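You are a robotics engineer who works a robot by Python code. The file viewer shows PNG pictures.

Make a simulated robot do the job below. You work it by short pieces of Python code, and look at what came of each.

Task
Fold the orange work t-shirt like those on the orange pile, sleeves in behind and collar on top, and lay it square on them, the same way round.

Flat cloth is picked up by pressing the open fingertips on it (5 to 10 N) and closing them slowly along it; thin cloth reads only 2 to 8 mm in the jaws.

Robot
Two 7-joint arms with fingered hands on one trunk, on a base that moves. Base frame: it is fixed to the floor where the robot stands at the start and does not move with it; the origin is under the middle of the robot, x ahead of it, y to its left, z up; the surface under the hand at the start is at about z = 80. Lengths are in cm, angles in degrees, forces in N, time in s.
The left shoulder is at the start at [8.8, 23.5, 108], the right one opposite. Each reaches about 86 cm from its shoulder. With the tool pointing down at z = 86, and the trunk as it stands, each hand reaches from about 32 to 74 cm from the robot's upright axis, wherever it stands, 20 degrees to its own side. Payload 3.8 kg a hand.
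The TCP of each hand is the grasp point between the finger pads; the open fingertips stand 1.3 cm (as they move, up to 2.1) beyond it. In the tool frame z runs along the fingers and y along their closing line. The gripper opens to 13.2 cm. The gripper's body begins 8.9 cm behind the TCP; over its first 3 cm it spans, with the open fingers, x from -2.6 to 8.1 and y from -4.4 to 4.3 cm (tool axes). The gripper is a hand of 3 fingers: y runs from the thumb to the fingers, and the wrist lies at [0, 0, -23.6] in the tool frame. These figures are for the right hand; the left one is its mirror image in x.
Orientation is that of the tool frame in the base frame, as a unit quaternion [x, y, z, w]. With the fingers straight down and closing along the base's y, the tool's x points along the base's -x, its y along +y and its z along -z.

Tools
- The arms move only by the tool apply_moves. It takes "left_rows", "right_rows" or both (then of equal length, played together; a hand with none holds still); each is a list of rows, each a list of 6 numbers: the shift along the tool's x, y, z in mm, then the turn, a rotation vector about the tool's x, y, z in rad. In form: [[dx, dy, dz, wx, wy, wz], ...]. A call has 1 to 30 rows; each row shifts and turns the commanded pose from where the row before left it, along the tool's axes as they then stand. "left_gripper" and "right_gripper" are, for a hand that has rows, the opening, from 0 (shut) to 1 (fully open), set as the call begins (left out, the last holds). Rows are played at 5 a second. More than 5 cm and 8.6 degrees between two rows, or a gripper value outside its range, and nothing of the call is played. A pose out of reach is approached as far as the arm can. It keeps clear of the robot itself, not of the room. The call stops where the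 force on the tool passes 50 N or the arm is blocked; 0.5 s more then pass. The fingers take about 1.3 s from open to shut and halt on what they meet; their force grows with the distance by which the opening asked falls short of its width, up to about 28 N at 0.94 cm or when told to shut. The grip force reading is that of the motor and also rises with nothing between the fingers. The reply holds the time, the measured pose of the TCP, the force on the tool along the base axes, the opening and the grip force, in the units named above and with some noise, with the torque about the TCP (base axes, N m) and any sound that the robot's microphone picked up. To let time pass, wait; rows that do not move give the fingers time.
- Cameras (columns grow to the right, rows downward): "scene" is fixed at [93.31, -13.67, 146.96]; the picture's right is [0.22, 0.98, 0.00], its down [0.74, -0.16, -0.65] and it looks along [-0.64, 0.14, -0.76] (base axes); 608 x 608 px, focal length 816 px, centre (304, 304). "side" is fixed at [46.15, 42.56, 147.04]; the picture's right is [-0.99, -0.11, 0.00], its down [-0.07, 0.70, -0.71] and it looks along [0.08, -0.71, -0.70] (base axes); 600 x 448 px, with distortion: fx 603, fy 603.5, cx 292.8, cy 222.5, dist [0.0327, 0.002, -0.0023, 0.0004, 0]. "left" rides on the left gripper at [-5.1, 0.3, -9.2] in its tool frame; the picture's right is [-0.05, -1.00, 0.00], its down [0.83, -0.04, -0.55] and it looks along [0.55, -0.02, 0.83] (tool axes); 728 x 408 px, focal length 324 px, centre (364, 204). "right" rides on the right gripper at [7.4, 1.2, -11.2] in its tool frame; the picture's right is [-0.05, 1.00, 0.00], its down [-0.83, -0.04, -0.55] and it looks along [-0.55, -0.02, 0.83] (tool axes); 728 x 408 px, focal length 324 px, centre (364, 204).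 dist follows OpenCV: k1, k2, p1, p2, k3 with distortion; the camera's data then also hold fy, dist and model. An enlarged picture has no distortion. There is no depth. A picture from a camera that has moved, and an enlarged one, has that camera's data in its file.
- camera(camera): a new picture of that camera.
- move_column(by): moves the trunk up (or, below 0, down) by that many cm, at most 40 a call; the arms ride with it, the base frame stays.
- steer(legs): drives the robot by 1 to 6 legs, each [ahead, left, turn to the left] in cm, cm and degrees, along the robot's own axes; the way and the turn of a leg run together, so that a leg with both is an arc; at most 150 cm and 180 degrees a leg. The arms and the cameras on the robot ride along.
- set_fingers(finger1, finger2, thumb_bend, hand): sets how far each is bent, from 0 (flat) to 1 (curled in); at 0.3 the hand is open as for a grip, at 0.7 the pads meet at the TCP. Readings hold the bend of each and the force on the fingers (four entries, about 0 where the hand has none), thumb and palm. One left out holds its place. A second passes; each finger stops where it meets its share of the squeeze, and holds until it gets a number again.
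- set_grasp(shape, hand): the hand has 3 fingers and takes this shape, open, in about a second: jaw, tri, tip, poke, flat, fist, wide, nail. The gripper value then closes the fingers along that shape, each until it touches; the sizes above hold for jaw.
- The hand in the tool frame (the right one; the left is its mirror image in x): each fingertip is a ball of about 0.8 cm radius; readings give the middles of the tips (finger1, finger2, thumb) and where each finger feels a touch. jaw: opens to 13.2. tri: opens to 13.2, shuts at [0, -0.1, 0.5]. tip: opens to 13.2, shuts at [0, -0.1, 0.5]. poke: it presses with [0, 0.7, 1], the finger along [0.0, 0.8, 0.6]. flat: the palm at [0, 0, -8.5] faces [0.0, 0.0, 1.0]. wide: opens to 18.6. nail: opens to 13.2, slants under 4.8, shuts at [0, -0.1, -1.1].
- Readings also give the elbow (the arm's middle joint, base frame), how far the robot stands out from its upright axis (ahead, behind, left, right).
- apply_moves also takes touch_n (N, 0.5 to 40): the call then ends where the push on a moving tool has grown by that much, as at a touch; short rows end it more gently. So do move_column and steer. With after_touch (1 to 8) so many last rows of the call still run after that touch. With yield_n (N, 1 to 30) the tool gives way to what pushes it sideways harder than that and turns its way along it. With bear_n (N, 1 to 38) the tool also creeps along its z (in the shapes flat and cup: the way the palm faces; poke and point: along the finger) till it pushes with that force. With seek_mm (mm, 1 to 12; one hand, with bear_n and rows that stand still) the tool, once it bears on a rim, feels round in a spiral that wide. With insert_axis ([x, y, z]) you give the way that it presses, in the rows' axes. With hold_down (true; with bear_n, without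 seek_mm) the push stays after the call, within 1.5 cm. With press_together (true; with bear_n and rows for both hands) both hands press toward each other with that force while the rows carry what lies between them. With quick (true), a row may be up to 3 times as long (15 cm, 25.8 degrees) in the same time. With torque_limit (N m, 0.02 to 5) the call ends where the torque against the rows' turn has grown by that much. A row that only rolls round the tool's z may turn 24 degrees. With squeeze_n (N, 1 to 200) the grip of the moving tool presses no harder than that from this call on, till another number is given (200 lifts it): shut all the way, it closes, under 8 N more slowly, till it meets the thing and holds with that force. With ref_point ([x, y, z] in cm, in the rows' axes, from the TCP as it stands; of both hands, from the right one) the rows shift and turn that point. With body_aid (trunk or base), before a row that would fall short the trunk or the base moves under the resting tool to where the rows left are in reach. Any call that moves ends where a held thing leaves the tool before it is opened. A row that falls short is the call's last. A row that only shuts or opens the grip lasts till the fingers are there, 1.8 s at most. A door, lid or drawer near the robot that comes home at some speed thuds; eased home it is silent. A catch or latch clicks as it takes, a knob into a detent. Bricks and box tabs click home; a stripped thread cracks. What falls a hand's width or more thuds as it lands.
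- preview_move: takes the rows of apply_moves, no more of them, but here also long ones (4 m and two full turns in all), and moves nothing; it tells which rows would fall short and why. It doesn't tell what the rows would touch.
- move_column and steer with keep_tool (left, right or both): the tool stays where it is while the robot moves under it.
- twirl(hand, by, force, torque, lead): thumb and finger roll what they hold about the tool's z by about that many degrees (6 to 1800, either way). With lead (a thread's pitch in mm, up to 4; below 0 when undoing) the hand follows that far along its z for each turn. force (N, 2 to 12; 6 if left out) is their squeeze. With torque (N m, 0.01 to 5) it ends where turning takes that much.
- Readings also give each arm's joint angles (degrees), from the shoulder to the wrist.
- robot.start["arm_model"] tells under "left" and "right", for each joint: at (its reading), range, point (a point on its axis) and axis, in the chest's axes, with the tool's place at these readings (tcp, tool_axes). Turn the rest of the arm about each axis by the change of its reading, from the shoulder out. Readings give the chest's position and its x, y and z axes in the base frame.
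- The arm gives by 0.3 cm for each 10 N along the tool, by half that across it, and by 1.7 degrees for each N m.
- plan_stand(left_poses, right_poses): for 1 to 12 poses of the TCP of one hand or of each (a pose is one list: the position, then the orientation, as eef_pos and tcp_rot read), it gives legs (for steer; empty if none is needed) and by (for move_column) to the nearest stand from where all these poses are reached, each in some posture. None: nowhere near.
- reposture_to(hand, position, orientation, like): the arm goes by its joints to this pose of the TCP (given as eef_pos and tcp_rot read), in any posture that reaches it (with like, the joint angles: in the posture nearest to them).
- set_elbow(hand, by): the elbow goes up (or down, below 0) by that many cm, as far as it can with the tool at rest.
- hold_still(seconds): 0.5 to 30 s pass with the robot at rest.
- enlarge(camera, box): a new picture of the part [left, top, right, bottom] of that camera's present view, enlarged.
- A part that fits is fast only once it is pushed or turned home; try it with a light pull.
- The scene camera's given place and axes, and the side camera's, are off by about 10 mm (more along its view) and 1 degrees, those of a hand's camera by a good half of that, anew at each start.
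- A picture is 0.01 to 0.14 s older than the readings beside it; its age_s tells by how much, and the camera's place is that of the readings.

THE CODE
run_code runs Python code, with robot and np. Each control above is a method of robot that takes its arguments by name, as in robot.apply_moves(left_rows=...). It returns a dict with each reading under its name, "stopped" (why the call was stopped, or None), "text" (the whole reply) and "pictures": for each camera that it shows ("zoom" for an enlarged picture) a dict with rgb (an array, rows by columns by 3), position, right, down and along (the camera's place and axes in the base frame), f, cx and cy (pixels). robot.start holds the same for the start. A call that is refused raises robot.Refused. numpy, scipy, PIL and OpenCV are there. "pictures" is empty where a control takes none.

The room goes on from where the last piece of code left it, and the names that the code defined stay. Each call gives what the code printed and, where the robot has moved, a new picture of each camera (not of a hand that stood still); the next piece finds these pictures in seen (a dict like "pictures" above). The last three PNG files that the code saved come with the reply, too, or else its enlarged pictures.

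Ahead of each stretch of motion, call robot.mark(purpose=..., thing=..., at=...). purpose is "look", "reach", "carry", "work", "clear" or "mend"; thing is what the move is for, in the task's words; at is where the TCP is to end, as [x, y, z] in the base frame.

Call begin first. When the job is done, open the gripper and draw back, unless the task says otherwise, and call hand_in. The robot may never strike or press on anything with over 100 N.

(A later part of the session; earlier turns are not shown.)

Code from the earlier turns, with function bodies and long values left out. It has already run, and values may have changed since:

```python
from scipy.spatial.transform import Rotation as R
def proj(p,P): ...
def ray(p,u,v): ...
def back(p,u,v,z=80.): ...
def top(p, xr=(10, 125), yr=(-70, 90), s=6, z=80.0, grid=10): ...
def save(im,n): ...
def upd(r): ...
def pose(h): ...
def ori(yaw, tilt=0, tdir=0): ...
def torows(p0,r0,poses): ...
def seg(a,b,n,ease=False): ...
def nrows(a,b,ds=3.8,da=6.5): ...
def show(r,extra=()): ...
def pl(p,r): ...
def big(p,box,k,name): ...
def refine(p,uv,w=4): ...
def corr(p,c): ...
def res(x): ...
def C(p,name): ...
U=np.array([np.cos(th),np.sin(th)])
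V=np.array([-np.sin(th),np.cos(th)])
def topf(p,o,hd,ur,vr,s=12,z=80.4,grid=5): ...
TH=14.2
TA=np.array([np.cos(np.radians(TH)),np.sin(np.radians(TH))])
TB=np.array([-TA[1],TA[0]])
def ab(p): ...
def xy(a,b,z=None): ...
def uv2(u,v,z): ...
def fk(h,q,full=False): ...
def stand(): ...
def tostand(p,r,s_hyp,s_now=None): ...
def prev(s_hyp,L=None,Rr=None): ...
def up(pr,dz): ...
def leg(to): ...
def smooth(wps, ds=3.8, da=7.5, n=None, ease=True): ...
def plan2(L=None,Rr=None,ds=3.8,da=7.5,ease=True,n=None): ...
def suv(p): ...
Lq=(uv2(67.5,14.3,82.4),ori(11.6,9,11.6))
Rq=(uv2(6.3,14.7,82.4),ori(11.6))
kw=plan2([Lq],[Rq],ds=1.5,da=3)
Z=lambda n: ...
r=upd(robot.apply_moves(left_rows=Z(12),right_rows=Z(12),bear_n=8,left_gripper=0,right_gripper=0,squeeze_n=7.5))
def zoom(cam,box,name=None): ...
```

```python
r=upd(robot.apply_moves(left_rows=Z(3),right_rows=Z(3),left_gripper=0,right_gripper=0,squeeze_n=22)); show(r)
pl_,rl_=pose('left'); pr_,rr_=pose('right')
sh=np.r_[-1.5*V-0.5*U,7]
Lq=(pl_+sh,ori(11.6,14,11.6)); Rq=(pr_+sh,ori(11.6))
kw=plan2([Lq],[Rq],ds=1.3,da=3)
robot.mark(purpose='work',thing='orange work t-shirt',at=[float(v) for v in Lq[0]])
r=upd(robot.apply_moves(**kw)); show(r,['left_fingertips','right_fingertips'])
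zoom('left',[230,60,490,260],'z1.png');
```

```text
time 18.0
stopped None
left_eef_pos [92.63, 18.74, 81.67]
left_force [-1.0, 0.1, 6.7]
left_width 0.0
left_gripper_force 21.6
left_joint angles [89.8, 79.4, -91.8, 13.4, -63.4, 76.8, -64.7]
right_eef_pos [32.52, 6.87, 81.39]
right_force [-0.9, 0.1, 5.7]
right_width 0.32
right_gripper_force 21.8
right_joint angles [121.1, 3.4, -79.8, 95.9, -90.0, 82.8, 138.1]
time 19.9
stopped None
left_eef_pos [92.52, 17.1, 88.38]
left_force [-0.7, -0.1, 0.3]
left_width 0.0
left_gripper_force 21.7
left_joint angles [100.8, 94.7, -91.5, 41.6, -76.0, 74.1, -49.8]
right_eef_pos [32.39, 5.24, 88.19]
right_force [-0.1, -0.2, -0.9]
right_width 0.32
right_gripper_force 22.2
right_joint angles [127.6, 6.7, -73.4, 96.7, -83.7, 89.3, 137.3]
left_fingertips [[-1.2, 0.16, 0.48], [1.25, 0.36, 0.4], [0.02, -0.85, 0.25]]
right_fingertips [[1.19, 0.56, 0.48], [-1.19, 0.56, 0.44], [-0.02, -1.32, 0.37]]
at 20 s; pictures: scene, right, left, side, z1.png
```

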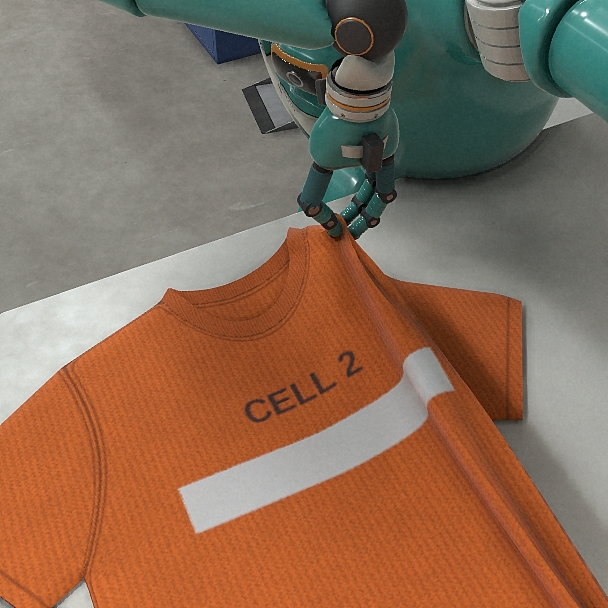

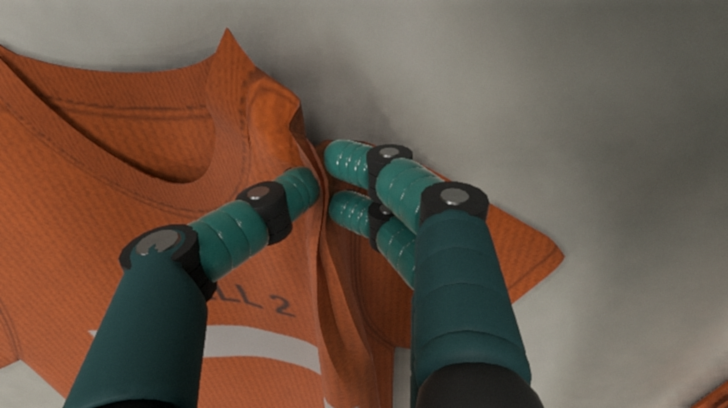

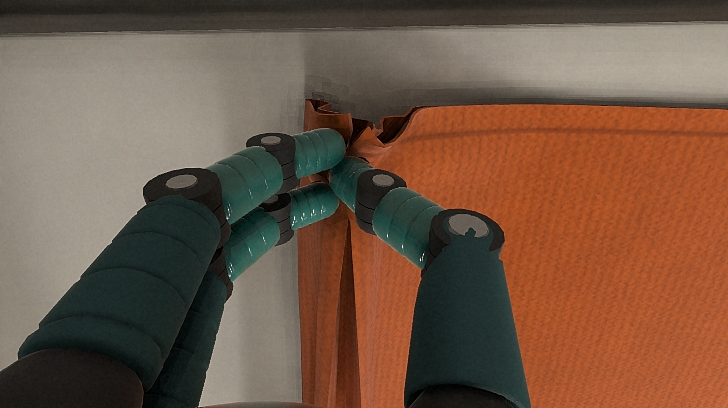

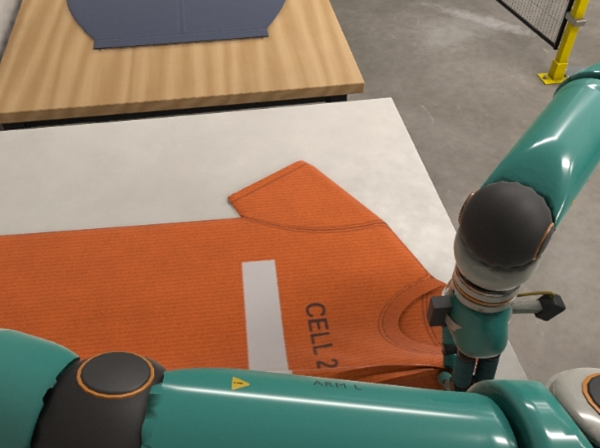

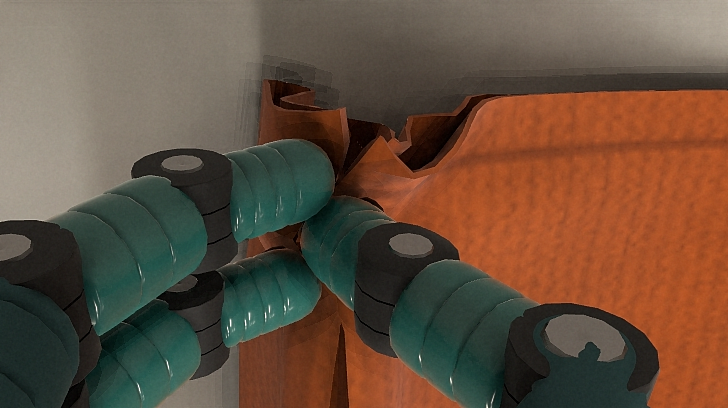

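```python
def linepose(c,hd,sep,tilt,lean=(0,0)):
    # c: middle of the two pinches, hd: heading from the right hand to the left, tilt: fingers lean towards hd-90
    d=np.array([np.cos(np.radians(hd)),np.sin(np.radians(hd)),0]); out=[]
    for sg,ln in zip((1,-1),lean):
        a=np.radians(hd-90); ax=np.array([np.sin(a),-np.cos(a),0])
        out.append((np.asarray(c,float)+sg*d*sep/2,R.from_rotvec(ax*np.radians(tilt))*ori(hd,ln,hd)))
    return out
from scipy.interpolate import PchipInterpolator
def linepath(keys,n,ease=.3,T=None):
    # keys: rows of [x,y,z,hd,sep,tilt,leanL,leanR]
    K=np.array(keys,float)
    if T is None: T=np.r_[0,np.cumsum(np.linalg.norm(np.diff(K[:,:3],axis=0),axis=1)+np.abs(np.diff(K[:,3]))*np.radians(1)*K[0,4]/2*.6+np.abs(np.diff(K[:,5]))*.1)]
    sp=PchipInterpolator(T,K); Ls=[];Rs=[]
    for k in range(1,n+1):
        t=k/n; t=(1-ease)*t+ease*(3*t*t-2*t**3); v=sp(t*T[-1])
        l,r_=linepose(v[:3],v[3],v[4],v[5],v[6:8]); Ls.append(l);Rs.append(r_)
    return Ls,Rs
def rows2(Ls,Rs):
    kw=dict(left_rows=torows(*pose('left'),Ls),right_rows=torows(*pose('right'),Rs))
    A=np.vstack(list(kw.values())); print('max step',np.linalg.norm(A[:,:3],axis=1).max().round(1),np.degrees(np.linalg.norm(A[:,3:],axis=1).max()).round(1))
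    return kw
def nowline():
    a,b=pose('left')[0],pose('right')[0]; d=a-b
    return list((a+b)/2)+[np.degrees(np.arctan2(d[1],d[0])),np.linalg.norm(d)]
def rf(ah,lf,z,s=None):
    s=stand() if s is None else s
    return list(R.from_euler('z',s[2],degrees=True).apply([ah,lf,0])[:2]+np.array(s[:2]))+[z]
k0=nowline(); print(k0); hd0=stand()[2]; SEP=61.4
keys=[k0+[0,14,0], rf(44,33,104)+[hd0+73,SEP,14,12,0], rf(46,17,121)+[hd0+81,SEP,32,6,0], rf(44,0,134)+[hd0+90,SEP,45,0,0]]
Ls,Rs=linepath(keys,27); kwA=rows2(Ls,Rs); print(robot.preview_move(**kwA)['text'])
# laying down, as seen from the present stand
keys2=[keys[-1],rf(70,0,106)+[hd0+90,SEP,45,0,0],rf(38,0,83)+[hd0+90,SEP,40,0,0]]
L2,R2=linepath(keys2,12)
print(robot.preview_move(**rows2(Ls[1::2]+L2,Rs[1::2]+R2))['text'])
```

```text
[np.float64(62.455), np.float64(11.170000000000002), np.float64(88.285), np.float64(11.157760110961956), np.float64(61.28876405998084)]
max step 30.1 2.5
every row is in reach
left fingertips at the last pose, as now bent (base frame): [[52.4, -2.4, 133.6], [50.3, -3.5, 133.6], [51.7, -3.6, 134.6]]
right fingertips at the last pose, as now bent (base frame): [[-2.2, -35.7, 133.1], [-0.2, -34.5, 133.2], [-0.6, -36.2, 134.5]]
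max step 80.3 4.9
left hand would fall short: row 24, 25 (row 24: joint 4 at its end (1 is at the shoulder); short by 3.7 cm and 0.0 degrees; the last pose is in reach with the trunk moved by 10.0 cm; with body_aid the robot looks for a place from which the rows are in reach)
right hand would fall short: row 24, 25 (row 24: joint 4 at its end (1 is at the shoulder); short by 2.9 cm and 0.0 degrees; the last pose is in reach with the trunk moved by 10.0 cm; with body_aid the robot looks for a place from which the rows are in reach)
left fingertips at the last pose, as now bent (base frame): [[49.1, 2.6, 82.6], [46.9, 1.6, 82.6], [48.4, 1.4, 83.5]]
right fingertips at the last pose, as now bent (base frame): [[-5.4, -30.5, 82.1], [-3.3, -29.3, 82.1], [-3.6, -31.1, 83.4]]
at 20 s; pictures: scene, side
```

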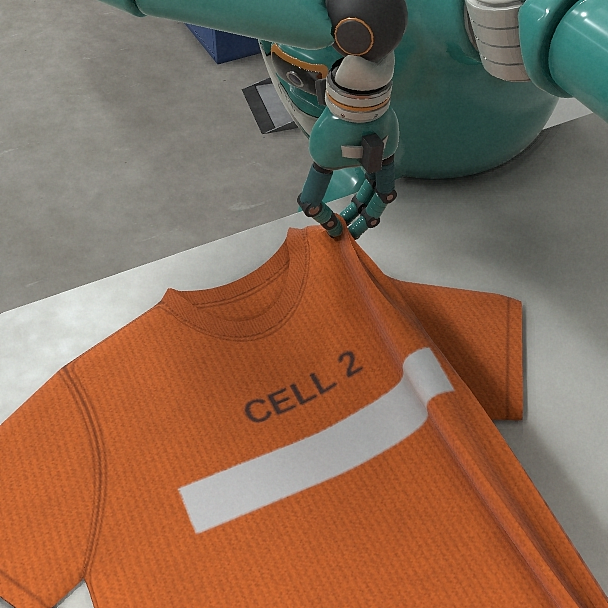

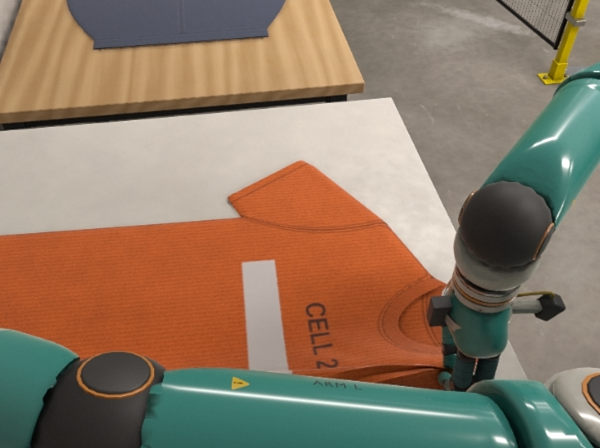

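```python
keys=[k0+[0,14,0], rf(44,33,104)+[hd0+73,SEP,14,12,0], rf(47.5,17,121)+[hd0+81,SEP,30,6,0], rf(48,0,134)+[hd0+90,SEP,42,0,0]]
Ls,Rs=linepath(keys,25); kwA=rows2(Ls,Rs); t=robot.preview_move(**kwA)['text']; print(t[:80])
if 'every row' in t:
    robot.mark(purpose='work',thing='orange work t-shirt',at=[float(v) for v in Ls[-1][0]])
    r=upd(robot.apply_moves(**kwA)); show(r,['stands out','left_elbow','right_elbow'])
```

```text
max step 32.9 2.4
every row is in reach
left fingertips at the last pose, as now bent (base frame)
time 25.8
stopped None
left_eef_pos [53.22, -6.32, 134.14]
left_force [-1.1, -0.1, -0.7]
left_width 0.0
left_gripper_force 21.7
left_joint angles [156.4, 82.1, -60.1, 87.2, -86.3, 114.3, 40.0]
right_eef_pos [0.81, -38.63, 133.8]
right_force [-0.8, 0.3, -2.0]
right_width 0.3
right_gripper_force 22.0
right_joint angles [156.4, 84.0, -61.2, 87.8, -86.2, 113.1, 38.8]
stands out [50.0, 28.0, 53.0, 54.0]
left_elbow [53.6, 22.4, 127.4]
right_elbow [-24.9, -24.99, 126.98]
at 26 s; pictures: scene, right, left, side
```

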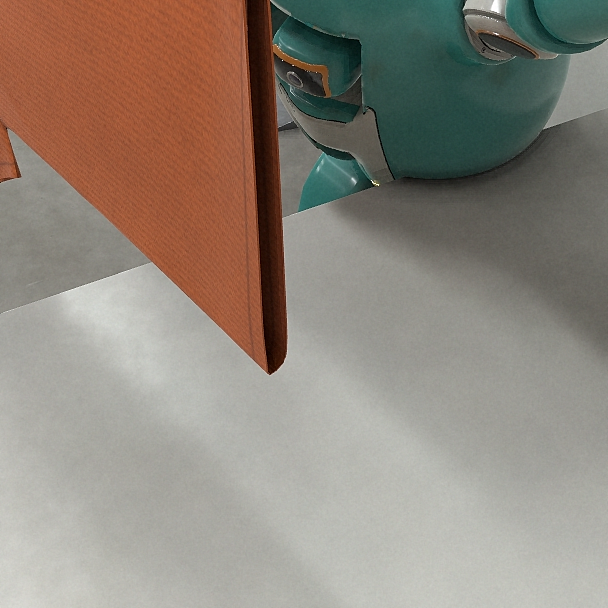

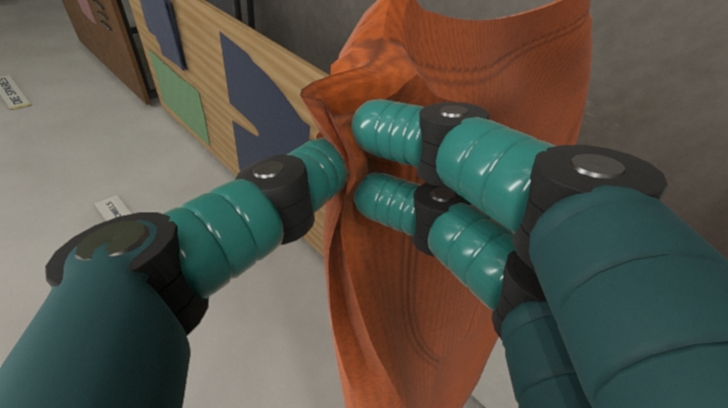

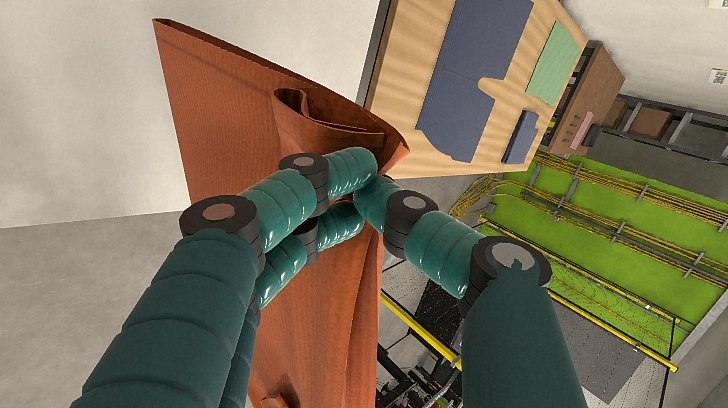

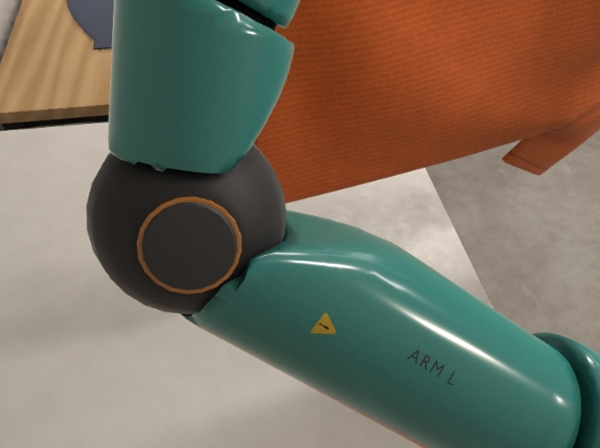

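```python
S2=list(xy(-1,-13))+[TH]
print(S2,leg(S2))
robot.mark(purpose='work',thing='orange work t-shirt',at=[float(v) for v in rf(48,30.7,134,S2)])
r=upd(robot.steer(legs=[leg(S2)])); show(r,['robot x, y, heading','stands out','left_elbow']); print(ab(pose('left')[0]),ab(pose('right')[0]))
```

```text
[np.float64(2.2195506665292943), np.float64(-12.848096934515608), 14.2] [12.79672479753051, -30.926073200709396, 72.7]
time 29.9
stopped None
left_eef_pos [41.33, 28.34, 134.17]
left_force [-0.2, -1.7, -0.5]
left_width 0.0
left_gripper_force 21.1
left_joint angles [156.4, 82.2, -60.1, 87.1, -86.3, 114.3, 39.8]
right_eef_pos [56.87, -31.29, 133.85]
right_force [-0.9, -0.5, -1.7]
right_width 0.28
right_gripper_force 21.9
right_joint angles [156.5, 83.6, -61.3, 87.6, -86.6, 113.5, 38.7]
robot x, y, heading [3.21, -12.69, 14.0]
stands out [50.0, 28.0, 53.0, 54.0]
left_elbow [14.11, 36.99, 127.4]
[47.  17.3] [ 47.5 -44.3]
at 30 s; pictures: scene, right, left, side
```

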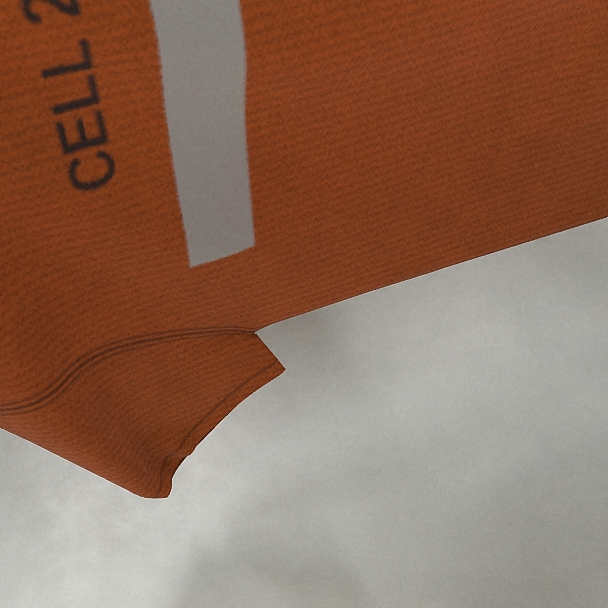

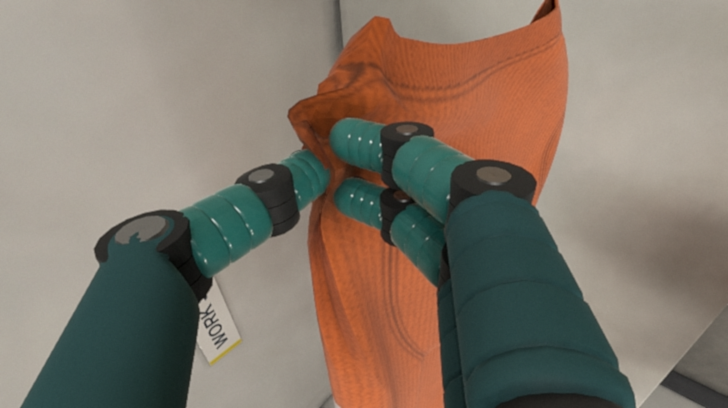

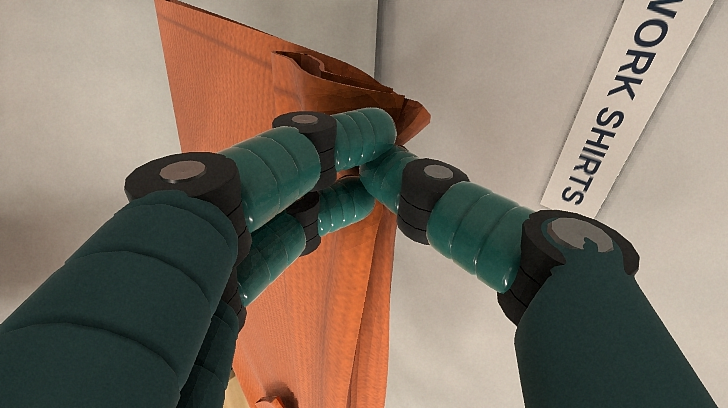

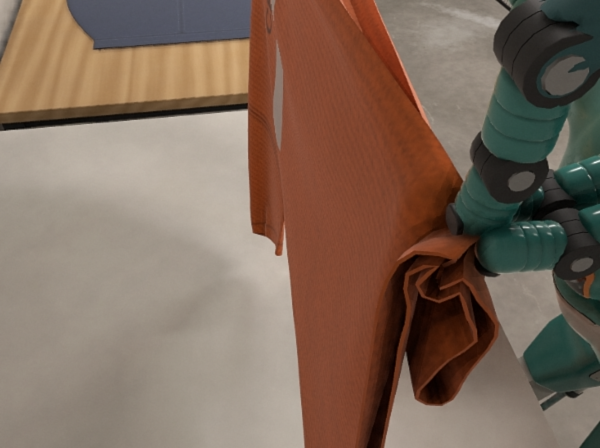

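```python
def cam(n): return C(robot.camera(camera=n)['pictures'][n],n)
def tri(*o):
    A=np.zeros((3,3));b=np.zeros(3)
    for p,uv in o:
        d=ray(p,*uv);d/=np.linalg.norm(d);M=np.eye(3)-np.outer(d,d);A+=M;b+=M@p['position']
    P=np.linalg.solve(A,b); return P,[np.round(np.linalg.norm(proj(p,P)-uv),1) for p,uv in o]
def abz(P): return np.round([P[:2]@TA,P[:2]@TB,P[2]],1)
r=upd(robot.hold_still(seconds=1.0))
sc=cam('scene'); sd=cam('side')
save(np.hstack([sc['rgb'],np.pad(sd['rgb'],((0,160),(0,0),(0,0)))]),'a.png')
zs=zoom('side',[200,0,440,280],'z1.png'); zoom('side',[360,190,560,448],'z2.png');
```

```text
at 33 s; pictures: scene, side, a.png, z1.png, z2.png
```

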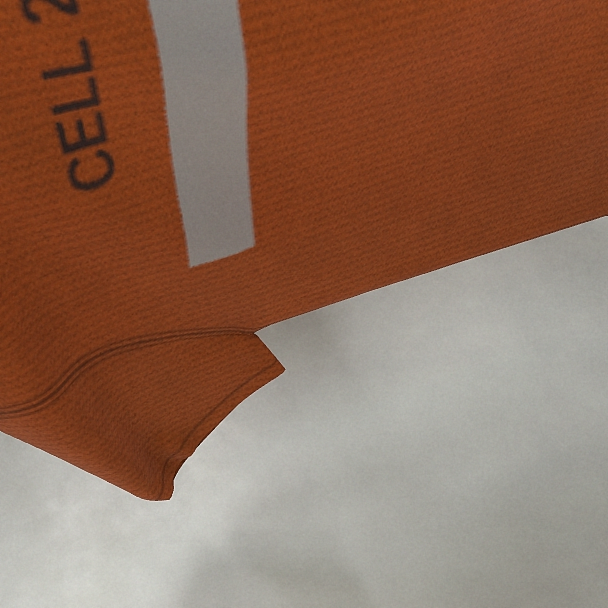

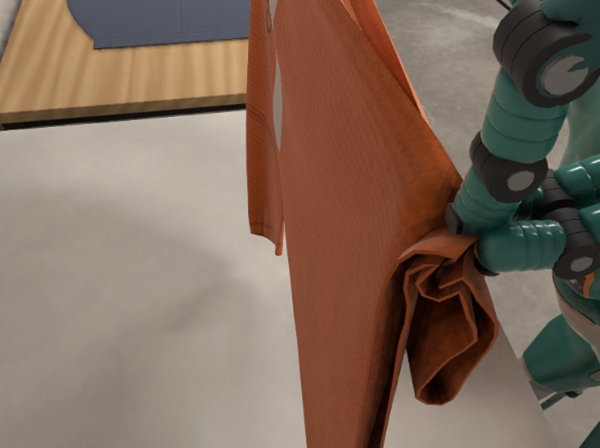

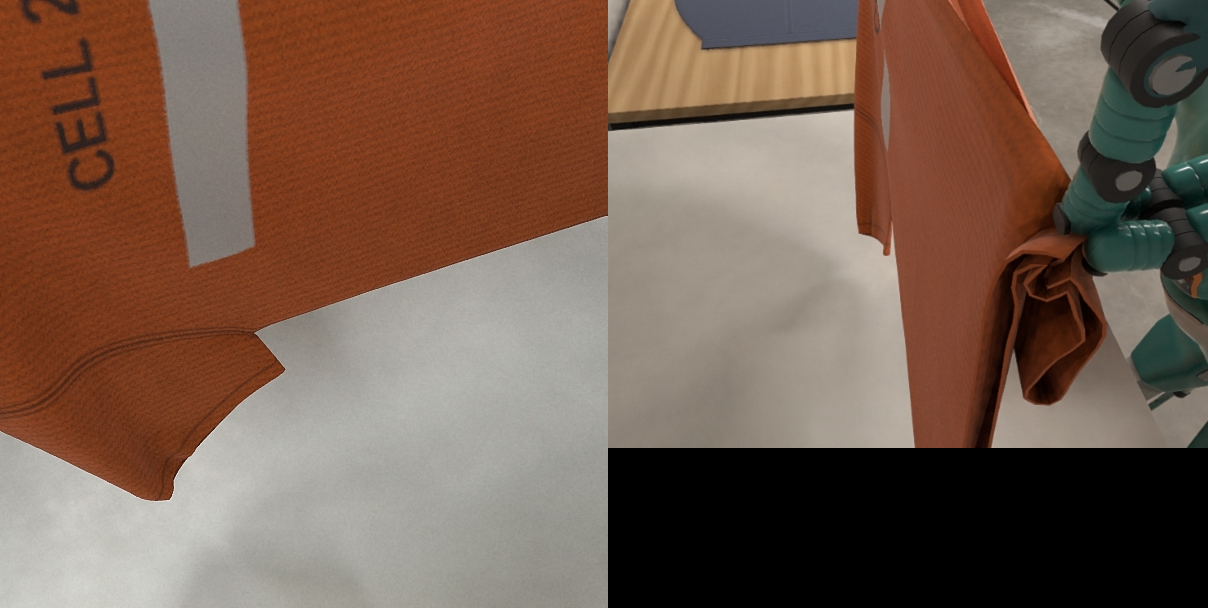

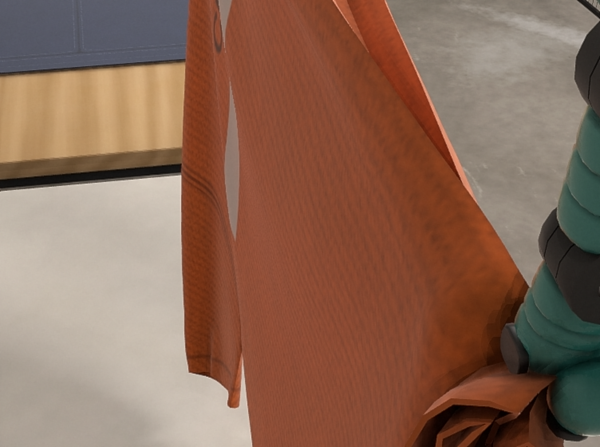

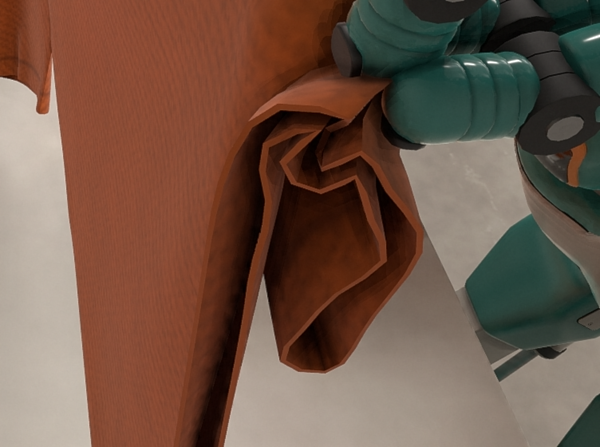

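```python
def onplane_a(p,uv,a):
    d=ray(p,*uv); t=(a-p['position'][:2]@TA)/(d[:2]@TA); return p['position']+t*d
for o in [((170,498),(279,255)),((170,498),(250,234)),((150,499),(250,234)),((255,245),(281,147))]:
    P,e=tri((sc,o[0]),(sd,o[1])); print(o,abz(P),e)
for n,uv in dict(sRn=(190,267),sRf=(255,245),aR=(255,333),bR=(285,369),tip=(170,498),side=(607,215)).items():
    print(n,[abz(onplane_a(sc,uv,a)).tolist() for a in(46,48,50)])
```

```text
((170, 498), (279, 255)) [ 49.4 -30.3  79.8] [np.float64(5.4), np.float64(3.3)]
((170, 498), (250, 234)) [ 53.  -30.5  85.2] [np.float64(1.4), np.float64(0.8)]
((150, 499), (250, 234)) [ 52.5 -31.8  84.4] [np.float64(8.3), np.float64(4.8)]
((255, 245), (281, 147)) [ 49.7 -20.5 107.8] [np.float64(2.9), np.float64(1.9)]
sRn [[46.0, -24.2, 103.7], [48.0, -24.7, 105.8], [50.0, -25.3, 107.9]]
sRf [[46.0, -18.9, 103.6], [48.0, -19.7, 105.7], [50.0, -20.5, 107.9]]
aR [[46.0, -19.3, 93.3], [48.0, -20.1, 95.9], [50.0, -20.9, 98.5]]
bR [[46.0, -16.4, 86.5], [48.0, -17.4, 89.5], [50.0, -18.4, 92.4]]
tip [[46.0, -29.4, 72.7], [48.0, -29.8, 76.3], [50.0, -30.1, 79.9]]
side [[46.0, 20.4, 90.8], [48.0, 17.7, 93.6], [50.0, 14.9, 96.3]]
at 33 s; pictures: none, as the robot has not moved
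```

```python
k0=nowline(); B0=float(ab(np.array(k0[:2]))[1]); HD=TH+90; SEP=61.6; print(k0,B0)
def K(a,z,tilt,b=None,hd=None,sep=None): return list(xy(a,B0 if b is None else b,z))+[HD if hd is None else hd,SEP if sep is None else sep,tilt,0,0]
keys=[k0+[42,0,0],K(51,129.5,42),K(64,119,42),K(78,104.5,42)]
Ls,Rs=linepath(keys,20); kw=rows2(Ls,Rs); t=robot.preview_move(**kw)['text']; print(t[:300])
if 'every row' in t:
    robot.mark(purpose='work',thing='orange work t-shirt',at=[float(v) for v in Ls[-1][0]])
    r=upd(robot.apply_moves(**kw)); show(r)
```

```text
[np.float64(49.15), np.float64(-1.4649999999999999), np.float64(133.99), np.float64(104.62478536381848), np.float64(61.62753361931662)] -13.5
max step 24.7 0.5
every row is in reach
left fingertips at the last pose, as now bent (base frame): [[71.4, 37.1, 104.3], [71.7, 34.7, 104.0], [72.1, 36.0, 104.8]]
right fingertips at the last pose, as now bent (base frame): [[86.6, -25.0, 103.8], [86.1, -22.7, 103.9], [87.5, -23.5, 105.0]]
time 37.1
stopped None
left_eef_pos [71.36, 35.78, 104.53]
left_force [0.0, -0.9, -0.2]
left_width 0.0
left_gripper_force 22.1
left_joint angles [119.9, 64.5, -73.4, 63.0, -101.3, 64.6, 28.6]
right_eef_pos [86.43, -23.84, 104.42]
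right_force [-1.2, -0.7, -1.3]
right_width 0.28
right_gripper_force 22.2
right_joint angles [119.7, 65.9, -74.0, 63.3, -100.7, 64.4, 28.0]
at 37 s; pictures: scene, right, left, side
```

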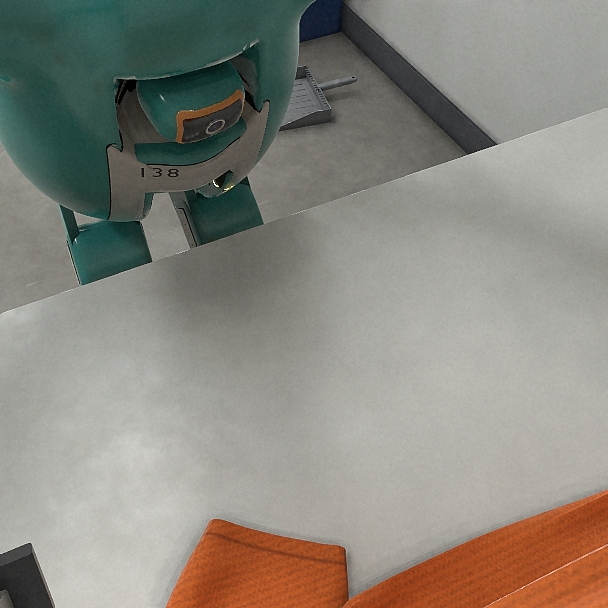

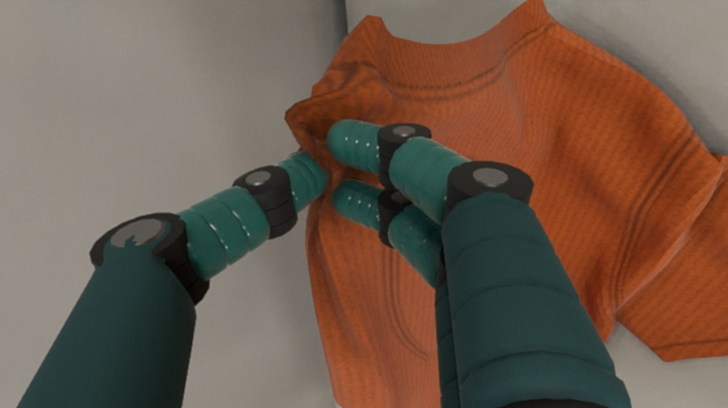

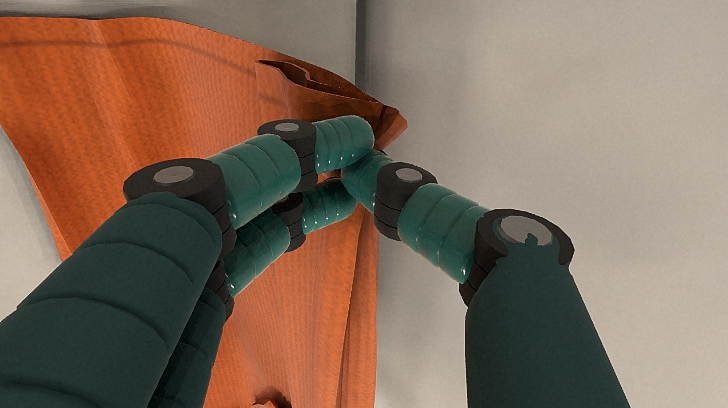

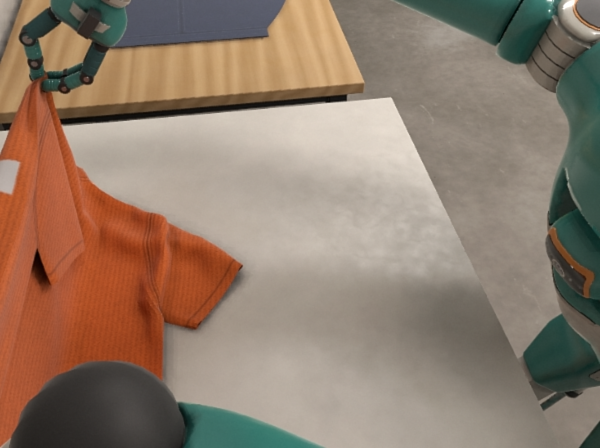

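```python
def ttop(p,ar=(20,100),br=(-60,40),s=8,z=80.4,grid=5): return topf(p,(0,0),TH,ar,br,s,z,grid)
sc=C(seen['scene'],'scene'); sd=C(seen['side'],'side'); ql=C(seen['left'],'left'); qr=C(seen['right'],'right')
save(np.vstack([np.hstack([ttop(p,(40,95),(-55,30)) for p in pair]) for pair in((sc,sd),(ql,qr))]),'a.png')
zoom('side',[0,60,280,400],'z1.png');
```

```text
at 41 s; pictures: a.png, z1.png
```

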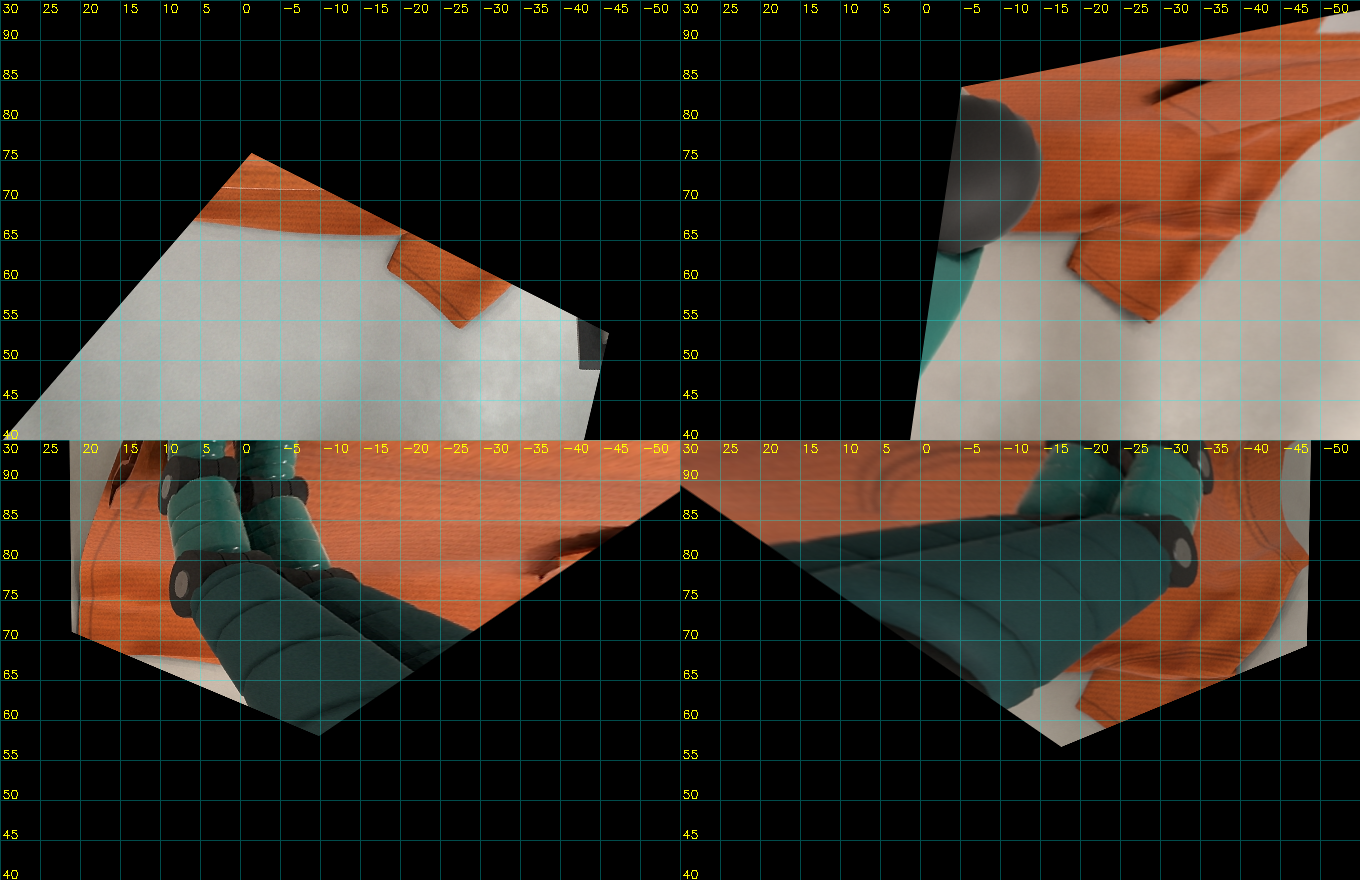

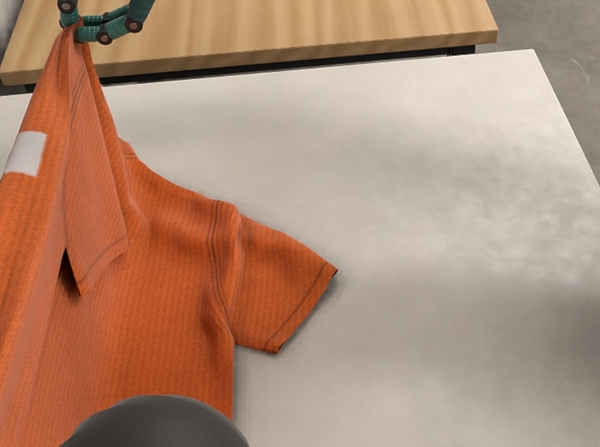

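```python
k0=nowline()
keys=[k0+[42,0,0],K(72,101,42,hd=HD-.5),K(62,90.8,42,hd=HD-1.2),K(55.3,85.3,42,hd=HD-1.6)]
Ls,Rs=linepath(keys,18); kw=rows2(Ls,Rs); t=robot.preview_move(**kw)['text']; print(t[:60],ab(Ls[-1][0]),ab(Rs[-1][0]))
if 'every row' in t:
    robot.mark(purpose='work',thing='orange work t-shirt',at=[float(v) for v in Ls[-1][0]])
    r=upd(robot.apply_moves(**kw)); show(r)
```

```text
max step 19.7 0.3
every row is in reach
left fingertips at the last pose, as n [56.2 17.3] [ 54.4 -44.3]
time 45.2
stopped None
left_eef_pos [50.25, 30.47, 85.25]
left_force [0.4, -0.9, -0.1]
left_width 0.0
left_gripper_force 21.6
left_joint angles [94.5, 93.7, -79.1, 126.7, -134.1, 52.8, 75.1]
right_eef_pos [63.61, -29.48, 85.27]
right_force [-0.7, -0.9, -1.2]
right_width 0.28
right_gripper_force 21.7
right_joint angles [94.7, 96.3, -80.3, 130.8, -136.3, 55.6, 80.2]
at 45 s; pictures: scene, right, left, side
```

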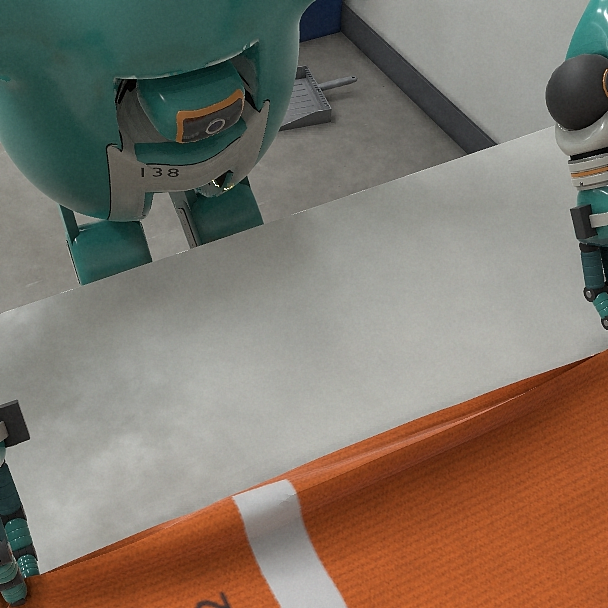

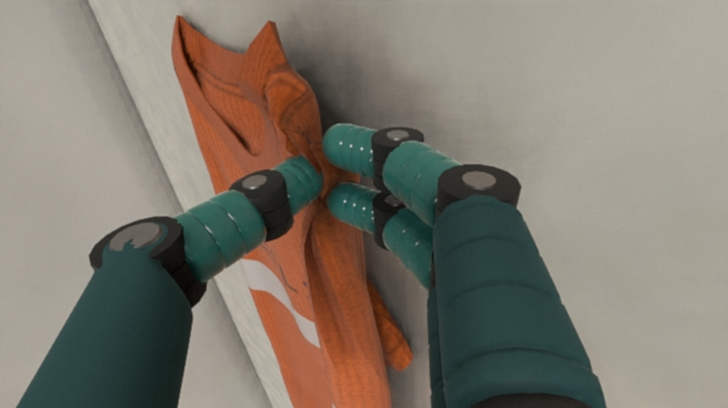

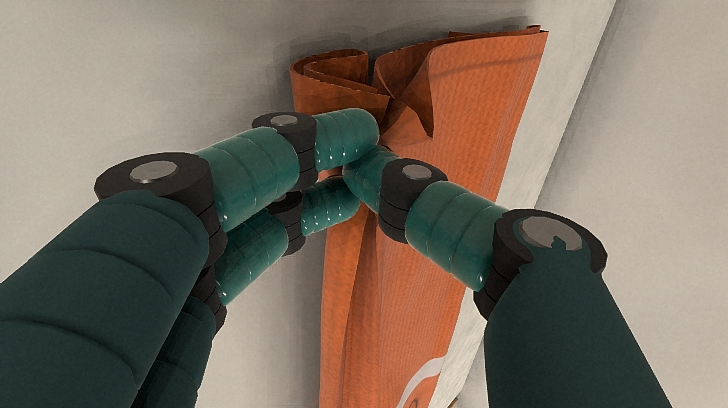

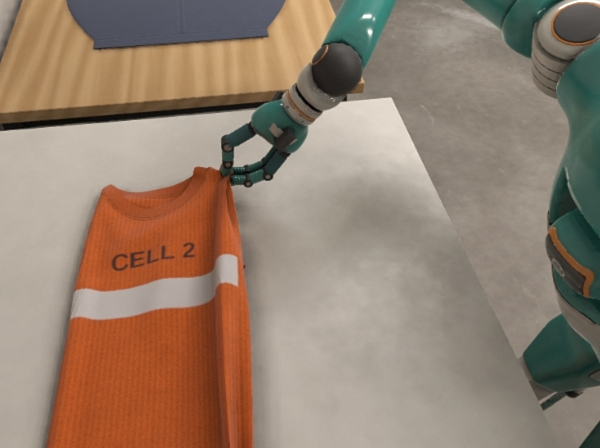

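```python
sc=C(seen['scene'],'scene'); sd=C(seen['side'],'side'); ql=C(seen['left'],'left'); qr=C(seen['right'],'right')
zs=C(zoom('side',[30,140,290,448],'z1.png'),'side')
save(np.vstack([np.hstack([ttop(p,(40,90),(-55,30),z=81.5) for p in pair]) for pair in((sc,sd),(ql,qr))]),'a.png')
zoom('left',[270,0,570,170],'z2.png');
```

```text
at 46 s; pictures: z1.png, a.png, z2.png
```

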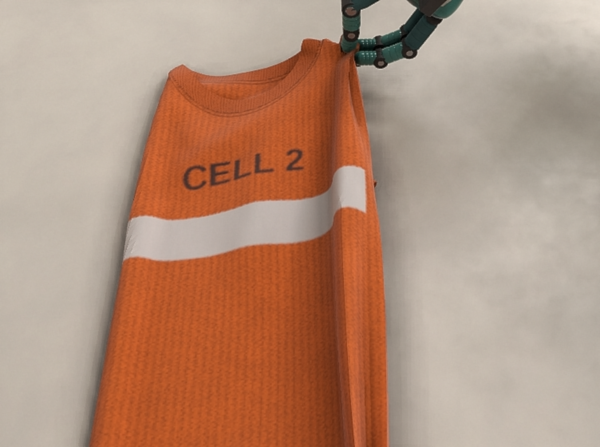

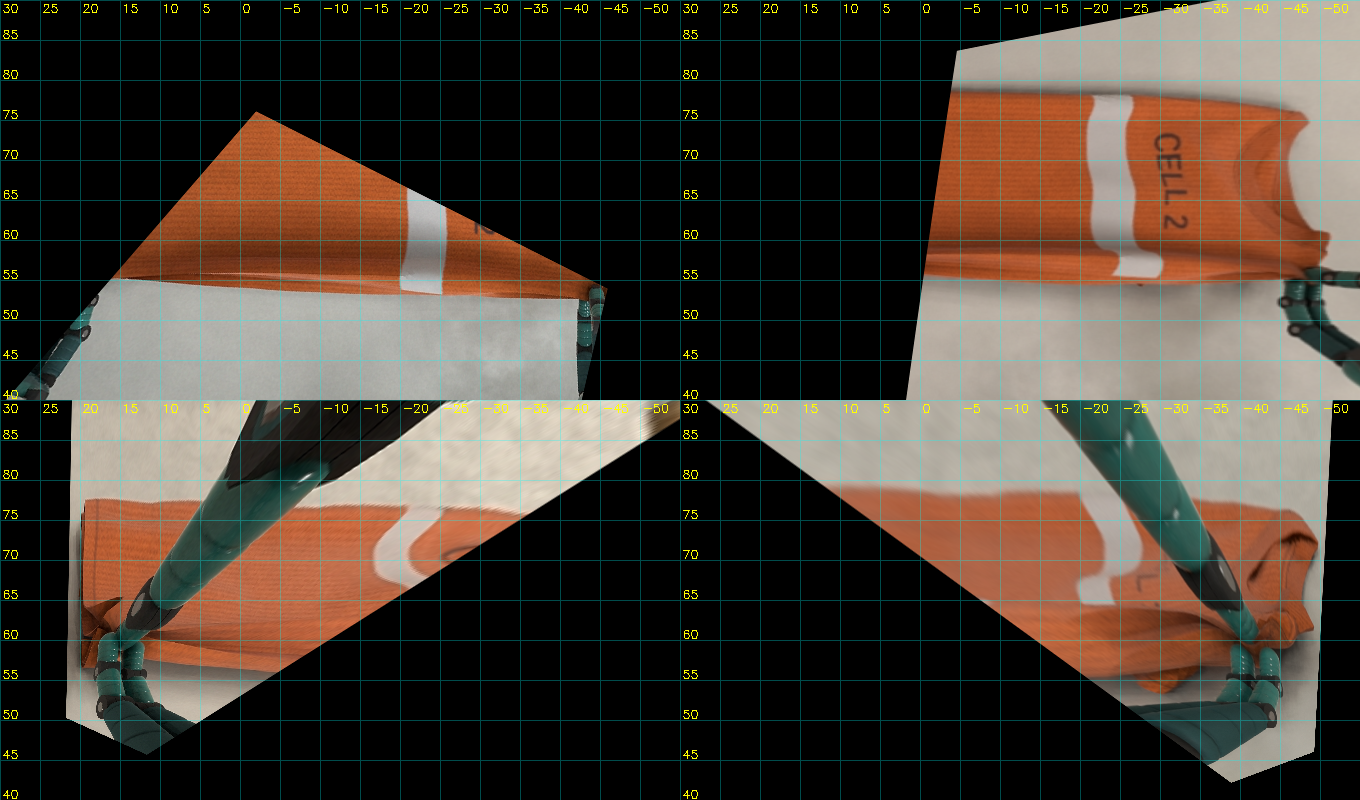

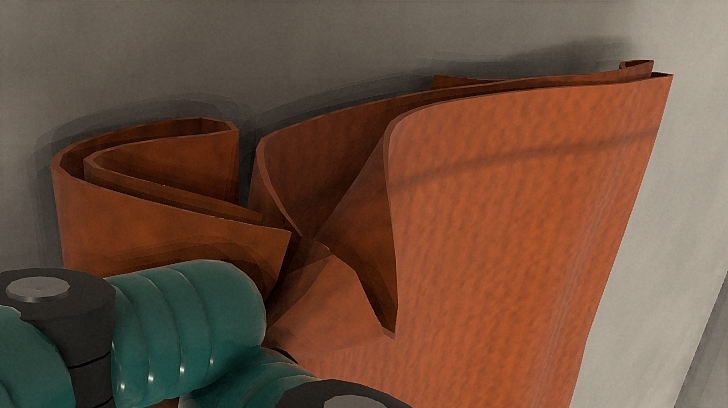

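```python
def K2(aL,aR,z,tilt,sep=None): 
    sep=sep or SEP
    return K((aL+aR)/2,z,tilt,hd=HD-np.degrees(np.arcsin((aL-aR)/sep)),sep=sep)
k0=nowline()
keys=[k0+[42,0,0],K2(51.3,47.5,84.3,36)]
Ls,Rs=linepath(keys,7); kw=rows2(Ls,Rs); t=robot.preview_move(**kw)['text']; print(t[:60],ab(Ls[-1][0]),ab(Rs[-1][0]))
robot.mark(purpose='work',thing='orange work t-shirt',at=[float(v) for v in Ls[-1][0]])
r=upd(robot.apply_moves(**kw)); show(r)
def views4(name='a.png',ar=(35,85),br=(-55,30),z=81.5):
    global sc,sd,ql,qr
    sc,sd,ql,qr=[cam(n) for n in('scene','side','left','right')]
    save(np.vstack([np.hstack([ttop(p,ar,br,z=z) for p in pair]) for pair in((sc,sd),(ql,qr))]),name)
views4(); zoom('side',[50,140,330,448],'z1.png');
```

```text
max step 11.5 1.0
every row is in reach
left fingertips at the last pose, as n [51.3 17.2] [ 47.5 -44.2]
time 47.3
stopped None
left_eef_pos [45.57, 29.23, 84.27]
left_force [0.3, -0.7, -0.1]
left_width 0.0
left_gripper_force 21.8
left_joint angles [93.8, 98.1, -78.8, 132.7, -127.4, 54.3, 71.3]
right_eef_pos [56.92, -31.29, 84.31]
right_force [-0.6, -0.8, -0.9]
right_width 0.3
right_gripper_force 21.9
right_joint angles [92.6, 101.8, -79.2, 141.3, -132.7, 60.8, 83.8]
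at 48 s; pictures: scene, right, left, side, a.png, z1.png
```

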